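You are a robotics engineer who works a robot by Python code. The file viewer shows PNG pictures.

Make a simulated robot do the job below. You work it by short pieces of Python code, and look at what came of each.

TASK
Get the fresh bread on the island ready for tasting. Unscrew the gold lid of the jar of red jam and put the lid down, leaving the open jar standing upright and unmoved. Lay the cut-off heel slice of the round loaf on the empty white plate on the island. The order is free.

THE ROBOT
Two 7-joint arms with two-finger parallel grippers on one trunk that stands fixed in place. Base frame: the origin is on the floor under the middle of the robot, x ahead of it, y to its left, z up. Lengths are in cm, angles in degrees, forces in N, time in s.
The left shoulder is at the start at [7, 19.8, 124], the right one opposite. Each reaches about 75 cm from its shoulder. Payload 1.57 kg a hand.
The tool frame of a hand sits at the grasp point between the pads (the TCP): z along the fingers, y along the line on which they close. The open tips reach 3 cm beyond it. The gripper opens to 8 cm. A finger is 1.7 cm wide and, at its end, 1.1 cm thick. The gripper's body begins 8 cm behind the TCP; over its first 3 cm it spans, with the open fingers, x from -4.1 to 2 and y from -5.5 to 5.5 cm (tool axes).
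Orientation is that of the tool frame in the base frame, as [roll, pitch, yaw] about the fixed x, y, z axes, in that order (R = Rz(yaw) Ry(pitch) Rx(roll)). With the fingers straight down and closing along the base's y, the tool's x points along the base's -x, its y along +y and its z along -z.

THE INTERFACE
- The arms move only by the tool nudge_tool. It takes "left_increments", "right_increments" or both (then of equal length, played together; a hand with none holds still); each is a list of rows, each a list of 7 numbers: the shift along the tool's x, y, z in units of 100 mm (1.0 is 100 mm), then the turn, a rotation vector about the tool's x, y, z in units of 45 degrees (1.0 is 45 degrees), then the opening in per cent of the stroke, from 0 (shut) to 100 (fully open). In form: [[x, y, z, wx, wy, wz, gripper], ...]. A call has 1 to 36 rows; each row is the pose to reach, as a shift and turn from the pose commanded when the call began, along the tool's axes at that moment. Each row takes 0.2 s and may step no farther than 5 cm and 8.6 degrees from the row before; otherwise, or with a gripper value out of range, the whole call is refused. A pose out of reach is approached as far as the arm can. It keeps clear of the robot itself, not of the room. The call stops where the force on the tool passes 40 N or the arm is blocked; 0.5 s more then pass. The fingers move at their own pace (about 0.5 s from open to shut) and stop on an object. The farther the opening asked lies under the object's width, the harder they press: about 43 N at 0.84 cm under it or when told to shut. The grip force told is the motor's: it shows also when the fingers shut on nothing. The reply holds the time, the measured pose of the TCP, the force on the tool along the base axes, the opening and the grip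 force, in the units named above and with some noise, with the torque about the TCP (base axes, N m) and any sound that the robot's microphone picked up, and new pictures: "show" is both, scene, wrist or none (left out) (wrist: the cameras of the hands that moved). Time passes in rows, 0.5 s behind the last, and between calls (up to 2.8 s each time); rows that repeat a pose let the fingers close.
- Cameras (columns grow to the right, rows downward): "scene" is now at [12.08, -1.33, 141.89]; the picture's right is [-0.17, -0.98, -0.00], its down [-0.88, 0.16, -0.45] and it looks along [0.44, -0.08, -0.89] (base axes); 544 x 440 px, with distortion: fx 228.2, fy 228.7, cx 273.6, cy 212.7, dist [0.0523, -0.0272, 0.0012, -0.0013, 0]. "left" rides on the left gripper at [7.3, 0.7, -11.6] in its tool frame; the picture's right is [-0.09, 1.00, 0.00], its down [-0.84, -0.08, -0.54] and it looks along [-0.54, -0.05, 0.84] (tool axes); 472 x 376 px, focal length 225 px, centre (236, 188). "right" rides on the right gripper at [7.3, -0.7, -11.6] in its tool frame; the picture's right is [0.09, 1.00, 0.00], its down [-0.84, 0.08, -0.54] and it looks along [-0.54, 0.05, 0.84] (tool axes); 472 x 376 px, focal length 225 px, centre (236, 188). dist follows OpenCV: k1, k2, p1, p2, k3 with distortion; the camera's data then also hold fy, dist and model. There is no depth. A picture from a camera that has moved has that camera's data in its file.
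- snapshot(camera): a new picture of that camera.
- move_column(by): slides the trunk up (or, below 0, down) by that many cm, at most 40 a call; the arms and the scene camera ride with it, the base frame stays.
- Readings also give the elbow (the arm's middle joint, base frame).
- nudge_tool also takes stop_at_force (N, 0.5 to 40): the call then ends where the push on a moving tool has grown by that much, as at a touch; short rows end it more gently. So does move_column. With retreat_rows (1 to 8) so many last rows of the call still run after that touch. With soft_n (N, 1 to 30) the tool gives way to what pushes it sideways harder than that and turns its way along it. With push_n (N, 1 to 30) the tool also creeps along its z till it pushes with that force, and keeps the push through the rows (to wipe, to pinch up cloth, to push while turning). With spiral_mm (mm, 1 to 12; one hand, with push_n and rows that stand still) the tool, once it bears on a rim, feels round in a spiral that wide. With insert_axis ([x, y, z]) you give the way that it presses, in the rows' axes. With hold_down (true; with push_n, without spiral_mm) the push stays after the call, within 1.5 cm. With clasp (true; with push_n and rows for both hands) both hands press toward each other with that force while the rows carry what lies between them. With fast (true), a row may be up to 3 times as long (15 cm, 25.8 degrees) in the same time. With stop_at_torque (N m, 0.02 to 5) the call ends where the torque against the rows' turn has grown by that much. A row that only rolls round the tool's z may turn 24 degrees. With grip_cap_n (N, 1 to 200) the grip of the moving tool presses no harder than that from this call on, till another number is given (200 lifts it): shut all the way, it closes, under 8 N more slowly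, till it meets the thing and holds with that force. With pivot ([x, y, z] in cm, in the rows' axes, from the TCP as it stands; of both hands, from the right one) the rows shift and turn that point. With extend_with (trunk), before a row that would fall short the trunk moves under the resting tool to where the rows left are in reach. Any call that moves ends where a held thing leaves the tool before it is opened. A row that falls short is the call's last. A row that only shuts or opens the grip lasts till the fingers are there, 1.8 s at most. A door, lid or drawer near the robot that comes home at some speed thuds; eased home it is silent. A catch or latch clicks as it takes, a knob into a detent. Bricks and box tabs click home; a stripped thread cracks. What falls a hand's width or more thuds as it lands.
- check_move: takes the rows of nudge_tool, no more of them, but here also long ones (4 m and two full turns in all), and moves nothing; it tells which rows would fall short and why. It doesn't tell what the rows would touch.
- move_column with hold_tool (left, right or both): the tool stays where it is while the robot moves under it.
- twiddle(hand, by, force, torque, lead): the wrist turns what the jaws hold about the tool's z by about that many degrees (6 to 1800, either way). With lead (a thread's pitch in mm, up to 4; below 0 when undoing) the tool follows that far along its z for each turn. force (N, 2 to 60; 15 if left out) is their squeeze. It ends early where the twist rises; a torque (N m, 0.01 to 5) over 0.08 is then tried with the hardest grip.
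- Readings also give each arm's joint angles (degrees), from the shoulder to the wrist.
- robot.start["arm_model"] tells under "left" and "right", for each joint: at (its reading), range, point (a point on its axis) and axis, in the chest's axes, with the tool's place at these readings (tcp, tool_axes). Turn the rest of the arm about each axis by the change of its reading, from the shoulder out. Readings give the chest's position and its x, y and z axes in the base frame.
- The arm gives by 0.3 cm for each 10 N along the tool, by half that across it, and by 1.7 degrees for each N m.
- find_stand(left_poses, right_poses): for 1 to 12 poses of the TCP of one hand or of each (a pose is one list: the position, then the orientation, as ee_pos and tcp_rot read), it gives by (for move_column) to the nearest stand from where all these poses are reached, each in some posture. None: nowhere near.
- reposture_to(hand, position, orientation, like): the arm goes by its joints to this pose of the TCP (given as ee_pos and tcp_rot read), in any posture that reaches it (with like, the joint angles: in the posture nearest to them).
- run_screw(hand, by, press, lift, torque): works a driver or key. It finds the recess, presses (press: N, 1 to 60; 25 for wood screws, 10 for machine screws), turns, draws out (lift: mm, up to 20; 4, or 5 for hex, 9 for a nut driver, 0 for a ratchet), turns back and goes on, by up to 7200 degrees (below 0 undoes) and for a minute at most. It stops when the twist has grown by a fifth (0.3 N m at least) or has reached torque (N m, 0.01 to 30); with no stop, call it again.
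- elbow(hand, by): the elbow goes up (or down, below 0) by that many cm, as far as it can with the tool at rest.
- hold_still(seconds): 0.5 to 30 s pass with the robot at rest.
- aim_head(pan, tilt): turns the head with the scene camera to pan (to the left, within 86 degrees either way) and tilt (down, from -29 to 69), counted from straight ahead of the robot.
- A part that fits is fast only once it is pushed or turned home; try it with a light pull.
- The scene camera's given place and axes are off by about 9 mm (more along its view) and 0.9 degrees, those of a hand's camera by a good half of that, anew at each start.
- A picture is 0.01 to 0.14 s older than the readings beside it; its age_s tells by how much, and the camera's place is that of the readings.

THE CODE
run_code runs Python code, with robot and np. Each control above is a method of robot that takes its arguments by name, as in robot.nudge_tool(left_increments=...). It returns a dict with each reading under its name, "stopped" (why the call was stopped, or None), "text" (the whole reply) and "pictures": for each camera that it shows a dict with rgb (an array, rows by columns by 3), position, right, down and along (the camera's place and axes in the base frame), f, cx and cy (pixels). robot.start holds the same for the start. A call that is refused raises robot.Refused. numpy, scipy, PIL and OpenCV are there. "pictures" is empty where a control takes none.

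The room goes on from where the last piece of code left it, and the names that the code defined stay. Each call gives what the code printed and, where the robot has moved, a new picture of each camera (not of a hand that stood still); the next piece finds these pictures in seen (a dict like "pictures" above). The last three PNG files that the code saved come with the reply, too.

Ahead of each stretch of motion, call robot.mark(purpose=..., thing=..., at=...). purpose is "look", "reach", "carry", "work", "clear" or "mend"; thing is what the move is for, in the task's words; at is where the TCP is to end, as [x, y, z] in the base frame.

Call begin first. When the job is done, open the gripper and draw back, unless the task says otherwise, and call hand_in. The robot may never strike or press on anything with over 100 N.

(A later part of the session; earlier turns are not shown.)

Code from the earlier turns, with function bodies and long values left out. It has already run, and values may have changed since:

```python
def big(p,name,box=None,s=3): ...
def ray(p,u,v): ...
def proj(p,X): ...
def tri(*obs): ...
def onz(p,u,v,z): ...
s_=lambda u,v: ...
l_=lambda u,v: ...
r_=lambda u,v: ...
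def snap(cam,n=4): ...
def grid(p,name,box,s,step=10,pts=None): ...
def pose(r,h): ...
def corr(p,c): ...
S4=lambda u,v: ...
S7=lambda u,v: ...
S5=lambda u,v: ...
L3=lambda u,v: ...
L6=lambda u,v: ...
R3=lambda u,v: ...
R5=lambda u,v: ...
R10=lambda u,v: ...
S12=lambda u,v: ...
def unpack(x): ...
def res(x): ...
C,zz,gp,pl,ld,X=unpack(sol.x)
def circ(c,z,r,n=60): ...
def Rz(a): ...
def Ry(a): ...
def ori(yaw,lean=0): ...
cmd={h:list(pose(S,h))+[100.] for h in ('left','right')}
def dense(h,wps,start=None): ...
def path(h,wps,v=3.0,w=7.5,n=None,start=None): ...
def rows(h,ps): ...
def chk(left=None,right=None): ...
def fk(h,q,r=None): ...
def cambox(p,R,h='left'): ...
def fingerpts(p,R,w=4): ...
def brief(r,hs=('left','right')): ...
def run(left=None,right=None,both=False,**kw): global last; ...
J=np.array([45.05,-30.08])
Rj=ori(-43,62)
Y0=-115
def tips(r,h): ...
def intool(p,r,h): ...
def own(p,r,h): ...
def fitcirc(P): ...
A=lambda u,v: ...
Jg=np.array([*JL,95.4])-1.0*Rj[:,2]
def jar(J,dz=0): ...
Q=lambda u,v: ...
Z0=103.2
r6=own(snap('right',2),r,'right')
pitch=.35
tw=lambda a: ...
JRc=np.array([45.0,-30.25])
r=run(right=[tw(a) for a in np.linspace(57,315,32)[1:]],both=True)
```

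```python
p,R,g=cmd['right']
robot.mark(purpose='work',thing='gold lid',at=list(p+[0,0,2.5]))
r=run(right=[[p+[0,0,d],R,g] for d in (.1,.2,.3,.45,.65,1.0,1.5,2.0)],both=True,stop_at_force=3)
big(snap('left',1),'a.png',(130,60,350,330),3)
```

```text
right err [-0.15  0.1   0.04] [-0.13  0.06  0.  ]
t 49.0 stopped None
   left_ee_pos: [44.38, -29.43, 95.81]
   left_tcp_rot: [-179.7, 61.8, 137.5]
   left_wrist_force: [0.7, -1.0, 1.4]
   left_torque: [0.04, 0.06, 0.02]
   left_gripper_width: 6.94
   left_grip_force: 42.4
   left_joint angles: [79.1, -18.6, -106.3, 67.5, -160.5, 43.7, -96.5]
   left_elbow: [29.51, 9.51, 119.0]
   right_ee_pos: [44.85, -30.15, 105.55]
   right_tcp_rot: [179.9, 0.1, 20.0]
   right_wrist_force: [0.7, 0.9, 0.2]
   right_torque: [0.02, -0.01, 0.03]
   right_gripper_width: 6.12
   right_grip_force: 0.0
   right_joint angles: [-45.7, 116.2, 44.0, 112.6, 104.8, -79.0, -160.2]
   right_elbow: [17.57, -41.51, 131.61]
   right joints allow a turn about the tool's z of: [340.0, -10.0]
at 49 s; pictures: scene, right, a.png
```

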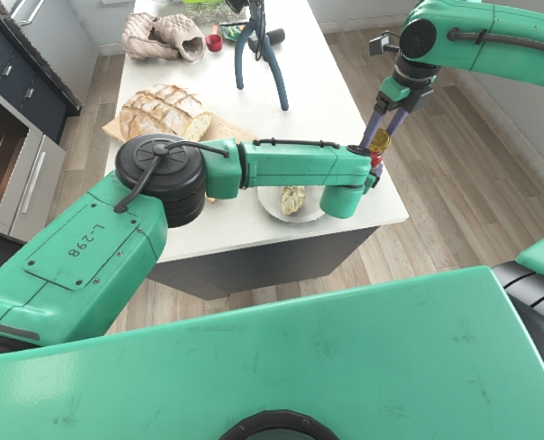

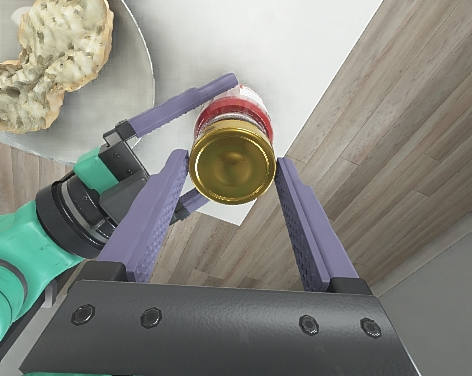

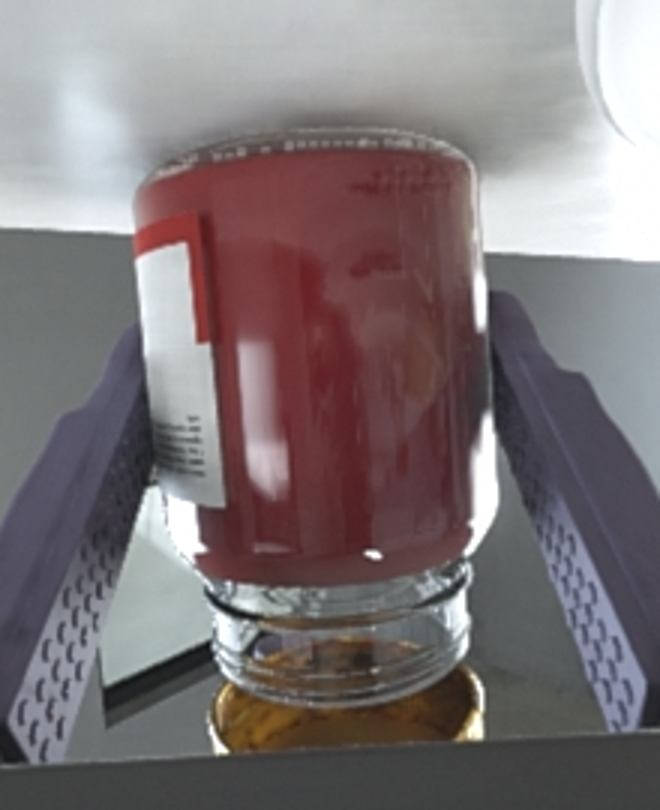

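```python
print(cmd['right'][2])
print(r['text'])
for i in range(3):
    q=robot.snapshot(camera='right');print({k:q.get(k) for k in ('t','right_gripper_width','right_grip_force')})
print(q['text'])
big(q['pictures']['right'],'a.png',(140,70,320,230),5)
big(snap('left',1),'b.png',(170,220,320,330),6)
```

```text
50
t: 49.0
left_ee_pos: [44.38, -29.43, 95.81]
left_tcp_rot: [-179.7, 61.8, 137.5]
left_wrist_force: [0.7, -1.0, 1.4]
left_torque: [0.04, 0.06, 0.02]
left_gripper_width: 6.94
left_grip_force: 42.4
left_joint angles: [79.1, -18.6, -106.3, 67.5, -160.5, 43.7, -96.5]
left_elbow: [29.51, 9.51, 119.0]
right_ee_pos: [44.85, -30.15, 105.55]
right_tcp_rot: [179.9, 0.1, 20.0]
right_wrist_force: [0.7, 0.9, 0.2]
right_torque: [0.02, -0.01, 0.03]
right_gripper_width: 6.12
right_grip_force: 0.0
right_joint angles: [-45.7, 116.2, 44.0, 112.6, 104.8, -79.0, -160.2]
right_elbow: [17.57, -41.51, 131.61]
right joints allow a turn about the tool's z of: [340.0, -10.0]
trunk travel left (down, up): [-81.3, 12.7]
chest position: [0.36, -0.17, 124.09]
chest axes: [[1.0, 0.0, -0.0024], [0.0, 1.0, 0.002], [0.0024, -0.002, 1.0]]
head pan, tilt: [-10.0, 63.2]
{'t': None, 'right_gripper_width': None, 'right_grip_force': None}
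{'t': None, 'right_gripper_width': None, 'right_grip_force': None}
{'t': None, 'right_gripper_width': None, 'right_grip_force': None}
taken
at 49 s; pictures: a.png, b.png
```

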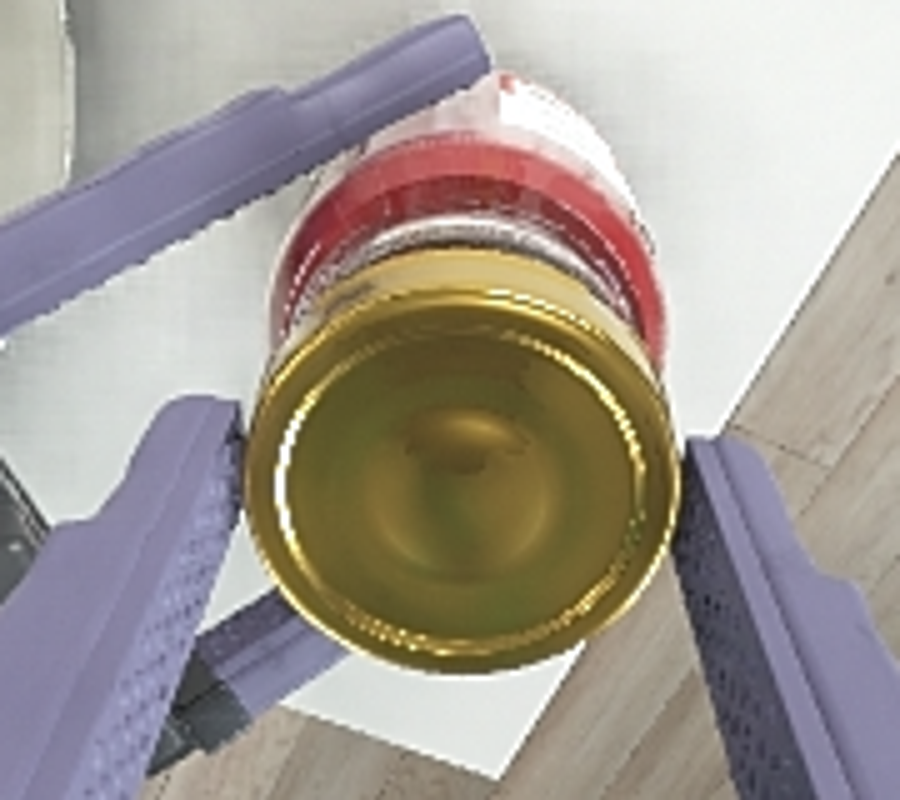

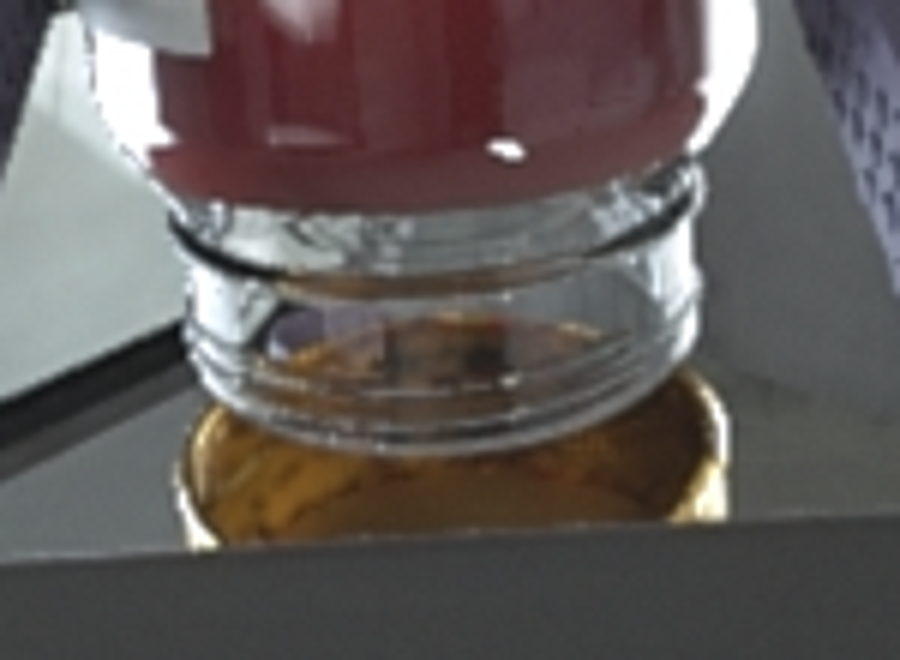

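```python
p,R,g=cmd['right']
robot.mark(purpose='mend',thing='gold lid',at=list(p))
r=run(right=[[p,R,40]],both=True)
big(snap('left',1),'b.png',(170,220,320,330),6)
```

```text
right err [-0.14  0.09  0.02] [-0.13  0.06  0.  ]
t 49.3 stopped None
   left_ee_pos: [44.38, -29.43, 95.81]
   left_tcp_rot: [-179.7, 61.7, 137.4]
   left_wrist_force: [0.6, -2.1, 1.1]
   left_mean force: [0.17, -1.11, 1.17]
   left_torque: [0.05, 0.12, 0.0]
   left_gripper_width: 6.94
   left_grip_force: 41.9
   left_joint angles: [79.1, -18.6, -106.3, 67.6, -160.5, 43.7, -96.5]
   left_elbow: [29.51, 9.51, 119.0]
   right_ee_pos: [44.86, -30.16, 105.53]
   right_tcp_rot: [179.9, 0.1, 20.0]
   right_wrist_force: [0.3, 0.4, 0.1]
   right_mean force: [0.11, -0.13, 0.04]
   right_torque: [0.01, 0.01, 0.02]
   right_gripper_width: 5.99
   right_grip_force: 43.0
   right_joint angles: [-45.7, 116.3, 44.0, 112.5, 104.9, -79.0, -160.2]
   right_elbow: [17.74, -41.29, 131.42]
   right joints allow a turn about the tool's z of: [340.0, -10.0]
at 49 s; pictures: scene, b.png
```

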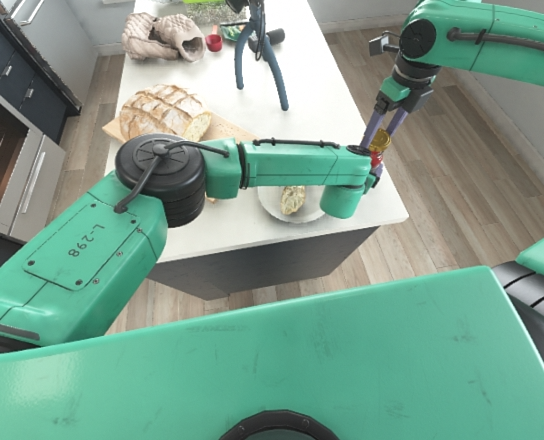

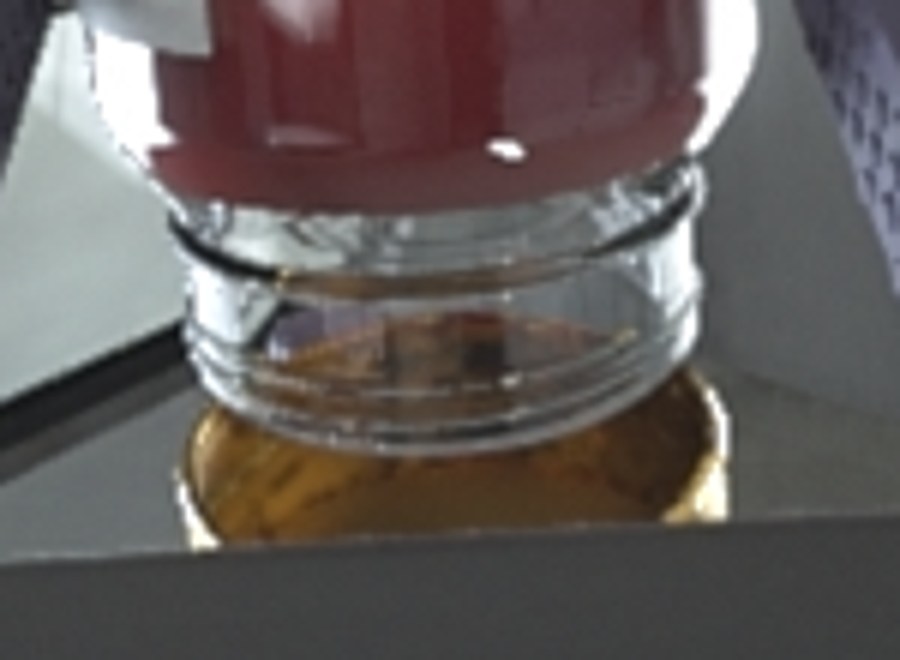

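```python
LP=np.array([56.0,-27.5]);Rl=ori(Y0+300)
robot.mark(purpose='carry',thing='gold lid',at=[*LP,94.05])
ps=path('right',[[(49,-29.4,106.3),ori(Y0+310),40],[(54.5,-27.9,103.5),ori(Y0+303),40],[(55.9,-27.5,98.5),Rl,40],[(*LP,94.9),Rl,40]],v=2.5)
c=robot.check_move(right_increments=rows('right',ps+[[(*LP,93.6),Rl,40]]))['text'];print(c)
if 'every row' in c:
    r=run(right=ps)
    if not r['stopped']:
        r=run(right=[[(*LP,z),Rl,40] for z in np.arange(94.7,93.45,-.15)],stop_at_force=2.5)
```

```text
right hand would fall short: row 8, 9, 10, 11 (row 8: joint 1, 2 at its end (1 is at the shoulder); short by 1.9 cm and 1.0 degrees; another posture of the arm reaches the last pose; with extend_with the robot looks for a place from which the rows are in reach)
at 49 s; pictures: scene
```

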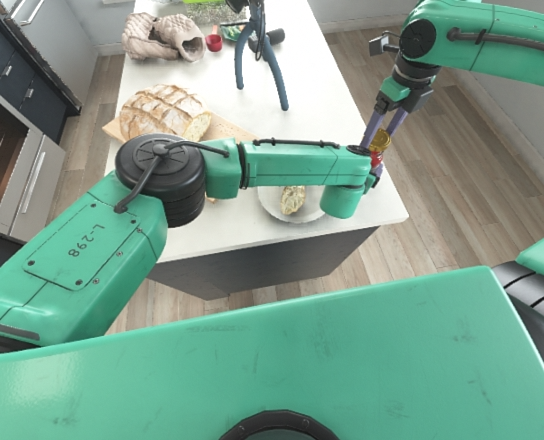

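```python
def lidpath(LP,yaw=300):
    LP=np.array(LP,float);p=cmd['right'][0][:2];f=lambda t:p+t*(LP-p);y=lambda t:ori(Y0+315+t*(yaw-315))
    return path('right',[[(*f(.4),106.2),y(.3),40],[(*f(.88),103.8),y(.7),40],[(*f(.99),98.5),y(1),40],[(*LP,94.9),y(1),40]],v=2.5)
for LP in [(54.5,-28),(55,-30),(54.5,-31),(55,-32),(54,-32.5),(56,-32.5),(53.5,-31)]:
  for yaw in (300,260):
    ps=lidpath(LP,yaw);print(LP,yaw,len(ps),robot.check_move(right_increments=rows('right',ps+[[(*LP,93.6),ps[-1][1],40]]))['text'][:150])
```

```text
(54.5, -28) 300 9 right hand would fall short: row 8, 9, 10 (row 8: joint 1, 2 at its end (1 is at the shoulder); short by 0.4 cm and 0.0 degrees; another posture of th
(54.5, -28) 260 11 right hand would fall short: row 10, 11, 12 (row 10: joint 1, 2 at its end (1 is at the shoulder); short by 0.5 cm and 0.0 degrees; another posture of
(55, -30) 300 9 right hand would fall short: row 8, 9, 10 (row 8: joint 1, 2 at its end (1 is at the shoulder); short by 0.9 cm and 0.0 degrees; another posture of th
(55, -30) 260 11 right hand would fall short: row 10, 11, 12 (row 10: joint 1, 2 at its end (1 is at the shoulder); short by 1.0 cm and 0.0 degrees; another posture of
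(54.5, -31) 300 9 right hand would fall short: row 9, 10 (row 9: joint 1, 2 at its end (1 is at the shoulder); short by 0.7 cm and 0.0 degrees; another posture of the a
(54.5, -31) 260 11 right hand would fall short: row 11, 12 (row 11: joint 1, 2 at its end (1 is at the shoulder); short by 0.6 cm and 0.0 degrees; another posture of the
(55, -32) 300 9 right hand would fall short: row 8, 9, 10 (row 8: joint 1, 2 at its end (1 is at the shoulder); short by 0.7 cm and 0.0 degrees; another posture of th
(55, -32) 260 11 right hand would fall short: row 10, 11, 12 (row 10: joint 1, 2 at its end (1 is at the shoulder); short by 0.8 cm and 0.0 degrees; another posture of
(54, -32.5) 300 9 right hand would fall short: row 10 (row 10: joint 1, 2 at its end (1 is at the shoulder); short by 0.8 cm and 0.0 degrees; another posture of the arm
(54, -32.5) 260 11 right hand would fall short: row 12 (row 12: joint 1, 2 at its end (1 is at the shoulder); short by 0.8 cm and 0.0 degrees; another posture of the arm
(56, -32.5) 300 10 right hand would fall short: row 8, 9, 10, 11 (row 8: joint 1, 2 at its end (1 is at the shoulder); short by 1.1 cm and 0.0 degrees; another posture o
(56, -32.5) 260 11 right hand would fall short: row 9, 10, 11, 12 (row 9: joint 1, 2 at its end (1 is at the shoulder); short by 1.2 cm and 2.0 degrees; another posture 
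(53.5, -31) 300 9 every row is in reach
(53.5, -31) 260 11 every row is in reach
at 49 s; pictures: scene
```

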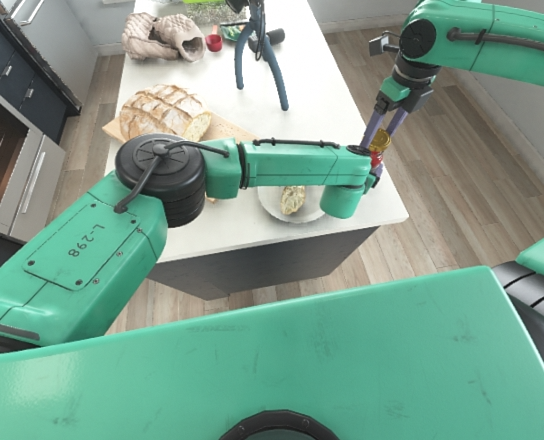

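```python
LP=np.array([53.2,-23.6]);ps=lidpath(LP,310);Rl=ps[-1][1]
c=robot.check_move(right_increments=rows('right',ps+[[(*LP,93.5),Rl,40]]))['text'];print(c)
if 'every row' in c:
    robot.mark(purpose='carry',thing='gold lid',at=[*LP,94.05])
    r=run(right=ps)
    if not r['stopped']:
        r=run(right=[[(*LP,z),Rl,40] for z in np.arange(94.7,93.45,-.15)],stop_at_force=2.5)
```

```text
right hand would fall short: row 10, 11 (row 10: joint 1, 2 at its end (1 is at the shoulder); short by 0.9 cm and 0.0 degrees; another posture of the arm reaches the last pose; with extend_with the robot looks for a place from which the rows are in reach)
at 49 s; pictures: scene
```

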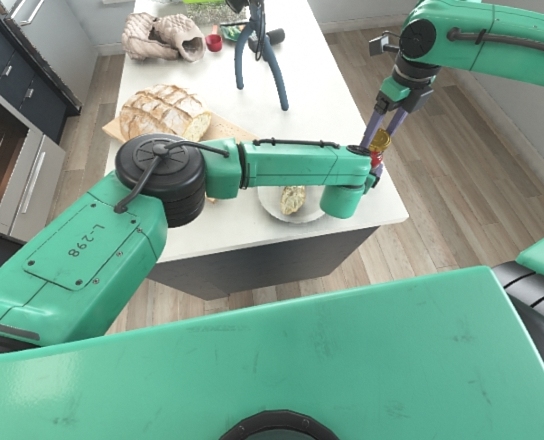

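```python
LP=np.array([53.3,-31.2]);p=cmd['right'][0][:2];f=lambda t:p+t*(LP-p);Rl=ori(Y0+298)
ps=path('right',[[(*f(.5),106.0),ori(Y0+309),40],[(*f(.96),103.8),ori(Y0+301),40],[(*LP,99),Rl,40],[(*LP,94.9),Rl,40]],v=2.3)
c=robot.check_move(right_increments=rows('right',ps+[[(*LP,93.6),Rl,40]]))['text'];print(c)
if 'every row' in c:
    robot.mark(purpose='carry',thing='gold lid',at=[*LP,94.05])
    r=run(right=ps)
    if not r['stopped']:
        r=run(right=[[(*LP,z),Rl,40] for z in np.arange(94.7,93.55,-.15)],stop_at_force=2.5)
```

```text
every row is in reach
right err [-0.02  0.05  0.  ] [ 0.22 -0.39 -0.3 ]
t 51.7 stopped None
   right_ee_pos: [53.28, -31.15, 94.9]
   right_tcp_rot: [-179.8, -0.4, 2.7]
   right_wrist_force: [-0.2, -0.4, 0.1]
   right_torque: [0.0, 0.0, 0.01]
   right_gripper_width: 5.99
   right_grip_force: 43.0
   right_joint angles: [-65.6, 142.6, 34.8, 80.3, 120.2, -56.8, -158.6]
   right_elbow: [26.7, -33.83, 130.35]
   right joints allow a turn about the tool's z of: [330.0, -10.0]
right err [-0.05 -0.11  0.53] [ 0.12 -0.39 -0.3 ]
t 53.8 stopped stopped in row 8 (right hand): the force on the tool changed by as much as was asked; the commanded pose now lies on the row's line, as far along as the tool got
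   right_ee_pos: [53.25, -31.31, 94.18]
   right_tcp_rot: [-179.9, -0.4, 2.7]
   right_wrist_force: [-0.2, -0.5, 1.2]
   right_torque: [0.01, 0.02, 0.0]
   right_gripper_width: 5.99
   right_grip_force: 42.6
   right_joint angles: [-65.5, 145.2, 31.2, 79.5, 123.9, -53.9, -160.0]
   right_elbow: [27.58, -32.9, 130.55]
   right joints allow a turn about the tool's z of: [330.0, -10.0]
   stopped in row 8 (right hand): the force on the tool changed by as much as was asked; the commanded pose now lies on the row's line, as far along as the tool got
at 54 s; pictures: scene, right
```

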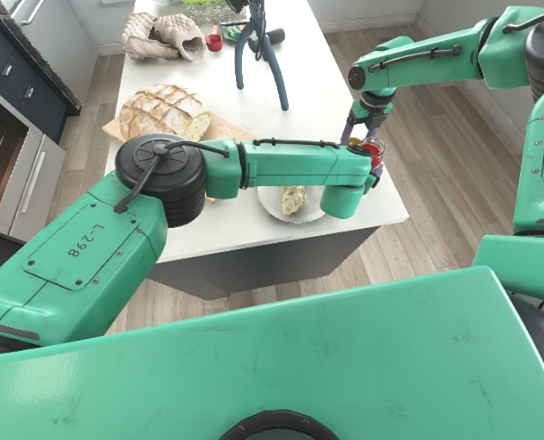

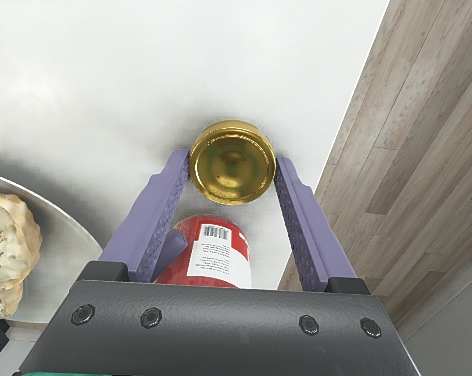

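```python
pr,Rr_,_=cmd['right']
Le=np.array([36.0,-19.5,108]);Re=np.array([50,-34,113])
Lp=[[Jg,Rj,g] for g in (90,100,100)]+path('left',[[Jg-4*Rj[:,2],Rj,100],[Jg-8*Rj[:,2],Rj,100],[Le,ori(-43,50),100]],n=10,start=[Jg,Rj,100])
Rp_=[[pr,Rr_,g] for g in (80,95,100)]+path('right',[[pr+[0,0,5],Rr_,100],[pr+[0,-.3,11],Rr_,100],[Re,Rr_,100]],n=10,start=[pr,Rr_,100])
c=robot.check_move(left_increments=rows('left',Lp),right_increments=rows('right',Rp_))['text'];print(c)
if 'every row' in c:
    robot.mark(purpose='clear',thing='gold lid and jar of red jam',at=list(Re.astype(float)))
    r=run(left=Lp,right=Rp_)
    s9=corr(snap('scene',3),C['s']);l9=own(snap('left',2),r,'left');r9=own(snap('right',2),r,'right')
    pts=np.vstack([circ(J,97.5,3.55),circ(J,91.4,3.55),circ(J,101.3,2.7),circ(pl,pl[2],pl[3],120)])
    grid(s9,'a.png',(90,60,420,240),4,step=20,pts=pts);grid(r9,'b.png',(0,0,330,300),3,step=20,pts=pts);grid(l9,'c.png',(100,0,472,300),3,step=20,pts=pts)
```

```text
every row is in reach
left err [-0.26  0.2   0.07] [-0.05  0.32  0.29]
right err [-0.05  0.39 -0.06] [-0.31  0.29 -0.  ]
t 57.4 stopped None
   left_ee_pos: [35.74, -19.3, 108.07]
   left_tcp_rot: [-179.6, 49.8, 137.6]
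   left_wrist_force: [0.6, 0.7, -0.4]
   left_torque: [-0.02, 0.0, -0.01]
   left_gripper_width: 8.01
   left_grip_force: 0.0
   left_joint angles: [100.1, 3.6, -93.1, 108.7, -129.3, 64.8, -104.7]
   left_elbow: [31.51, 18.42, 128.28]
   right_ee_pos: [49.95, -33.61, 112.94]
   right_tcp_rot: [179.8, -0.1, 2.7]
   right_wrist_force: [0.3, 0.2, -0.6]
   right_torque: [0.0, -0.01, -0.01]
   right_gripper_width: 8.0
   right_grip_force: 0.1
   right_joint angles: [-42.4, 129.8, 42.8, 88.4, 118.3, -84.4, -158.2]
   right_elbow: [20.42, -37.78, 135.46]
   left joints allow a turn about the tool's z of: [90.0, -320.0]
   right joints allow a turn about the tool's z of: [340.0, -10.0]
at 57 s; pictures: scene, right, left, a.png, b.png, c.png
```

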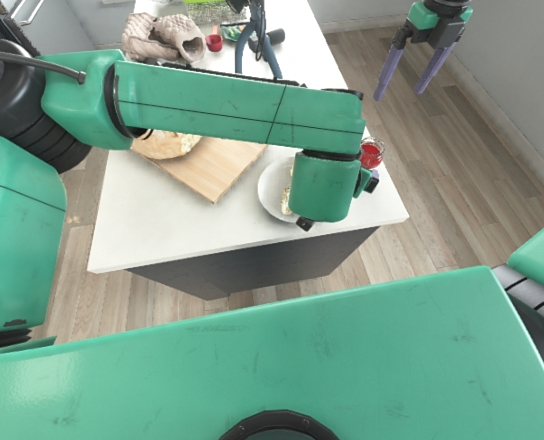

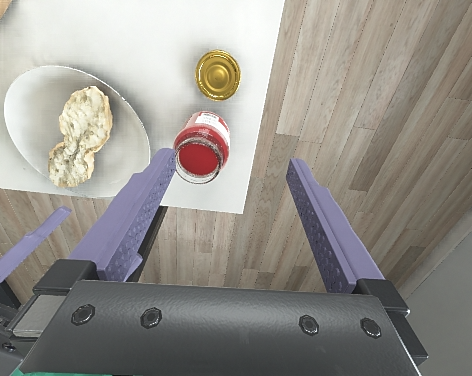

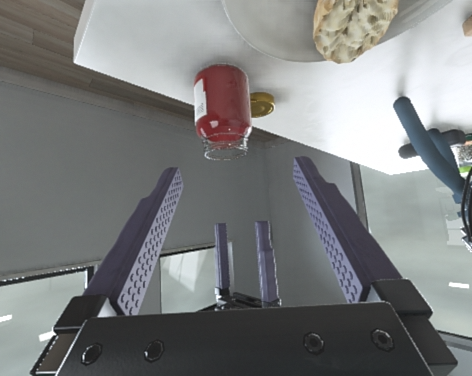

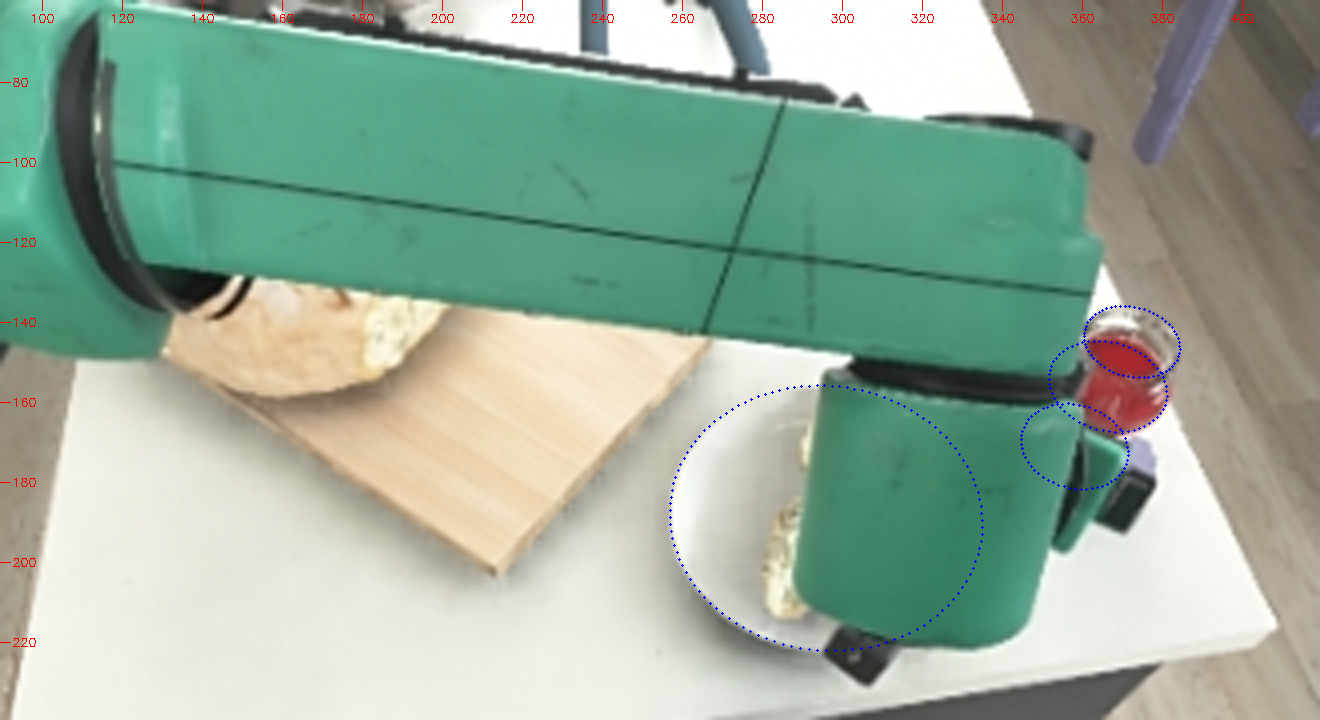

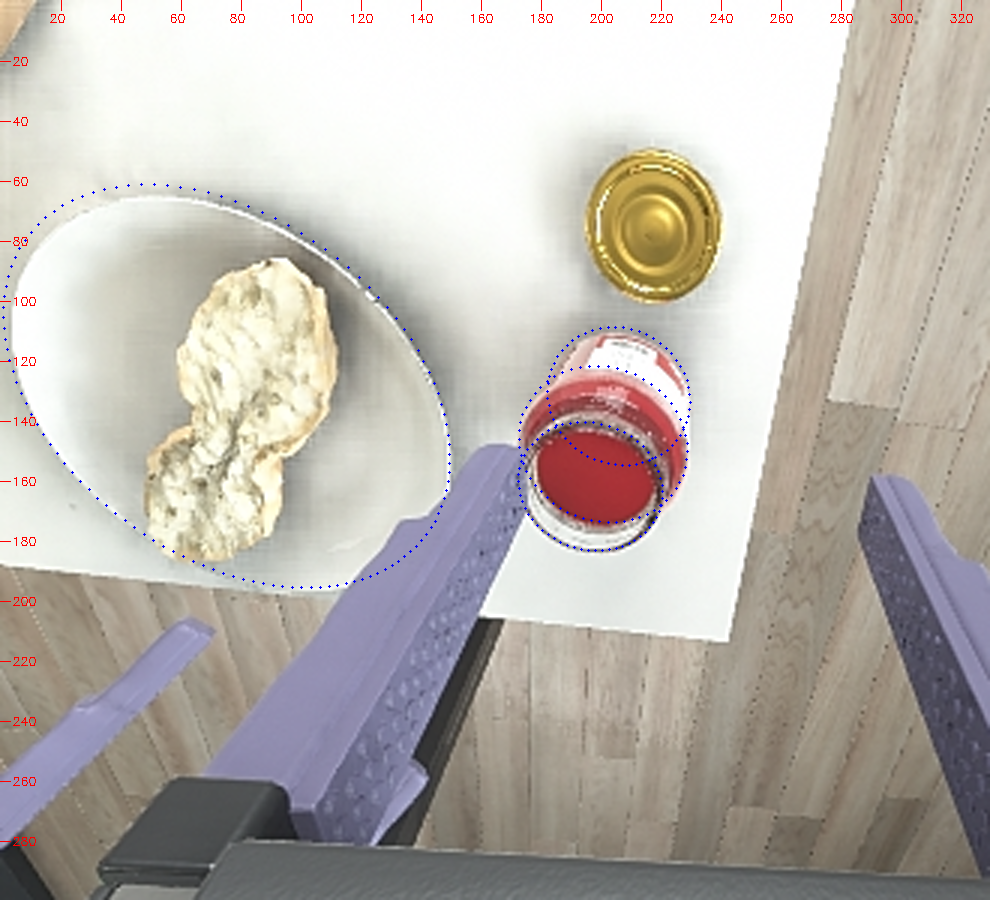

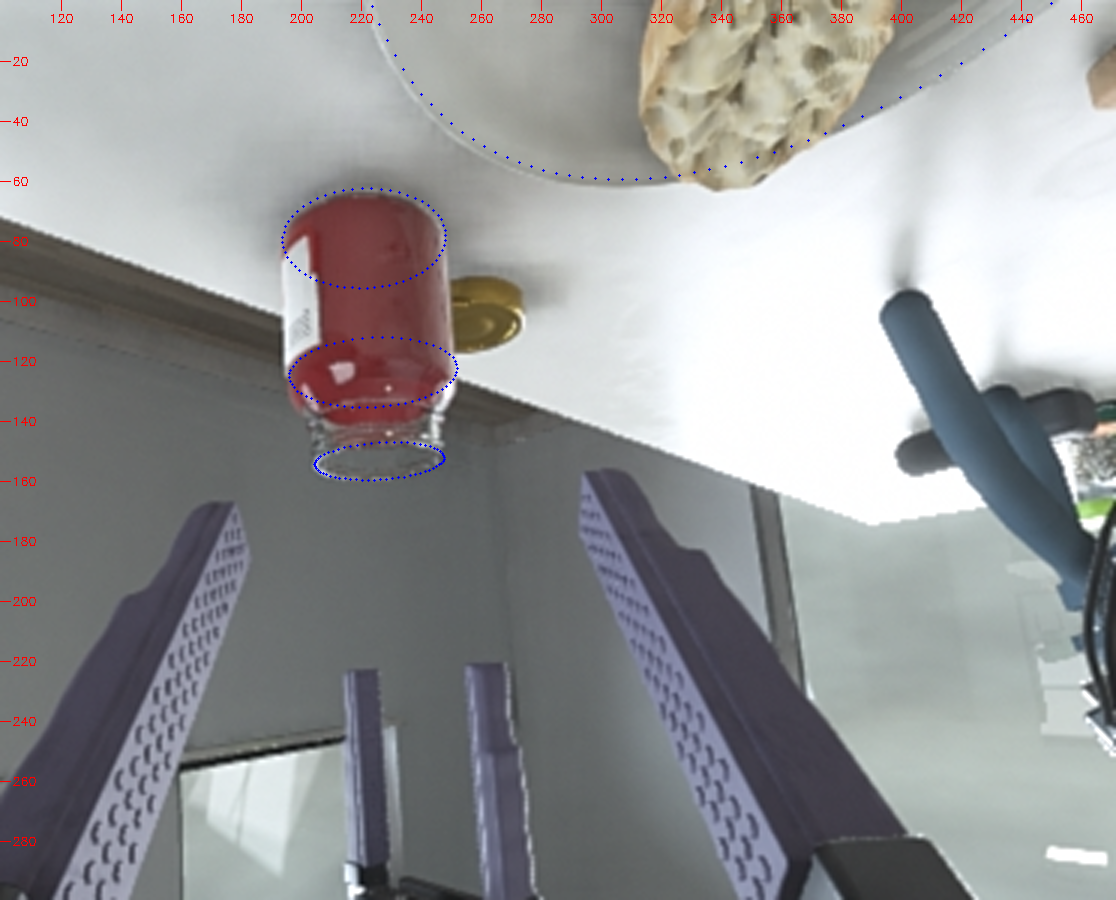

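Request:
hand_in()

```text
Handed in.
```

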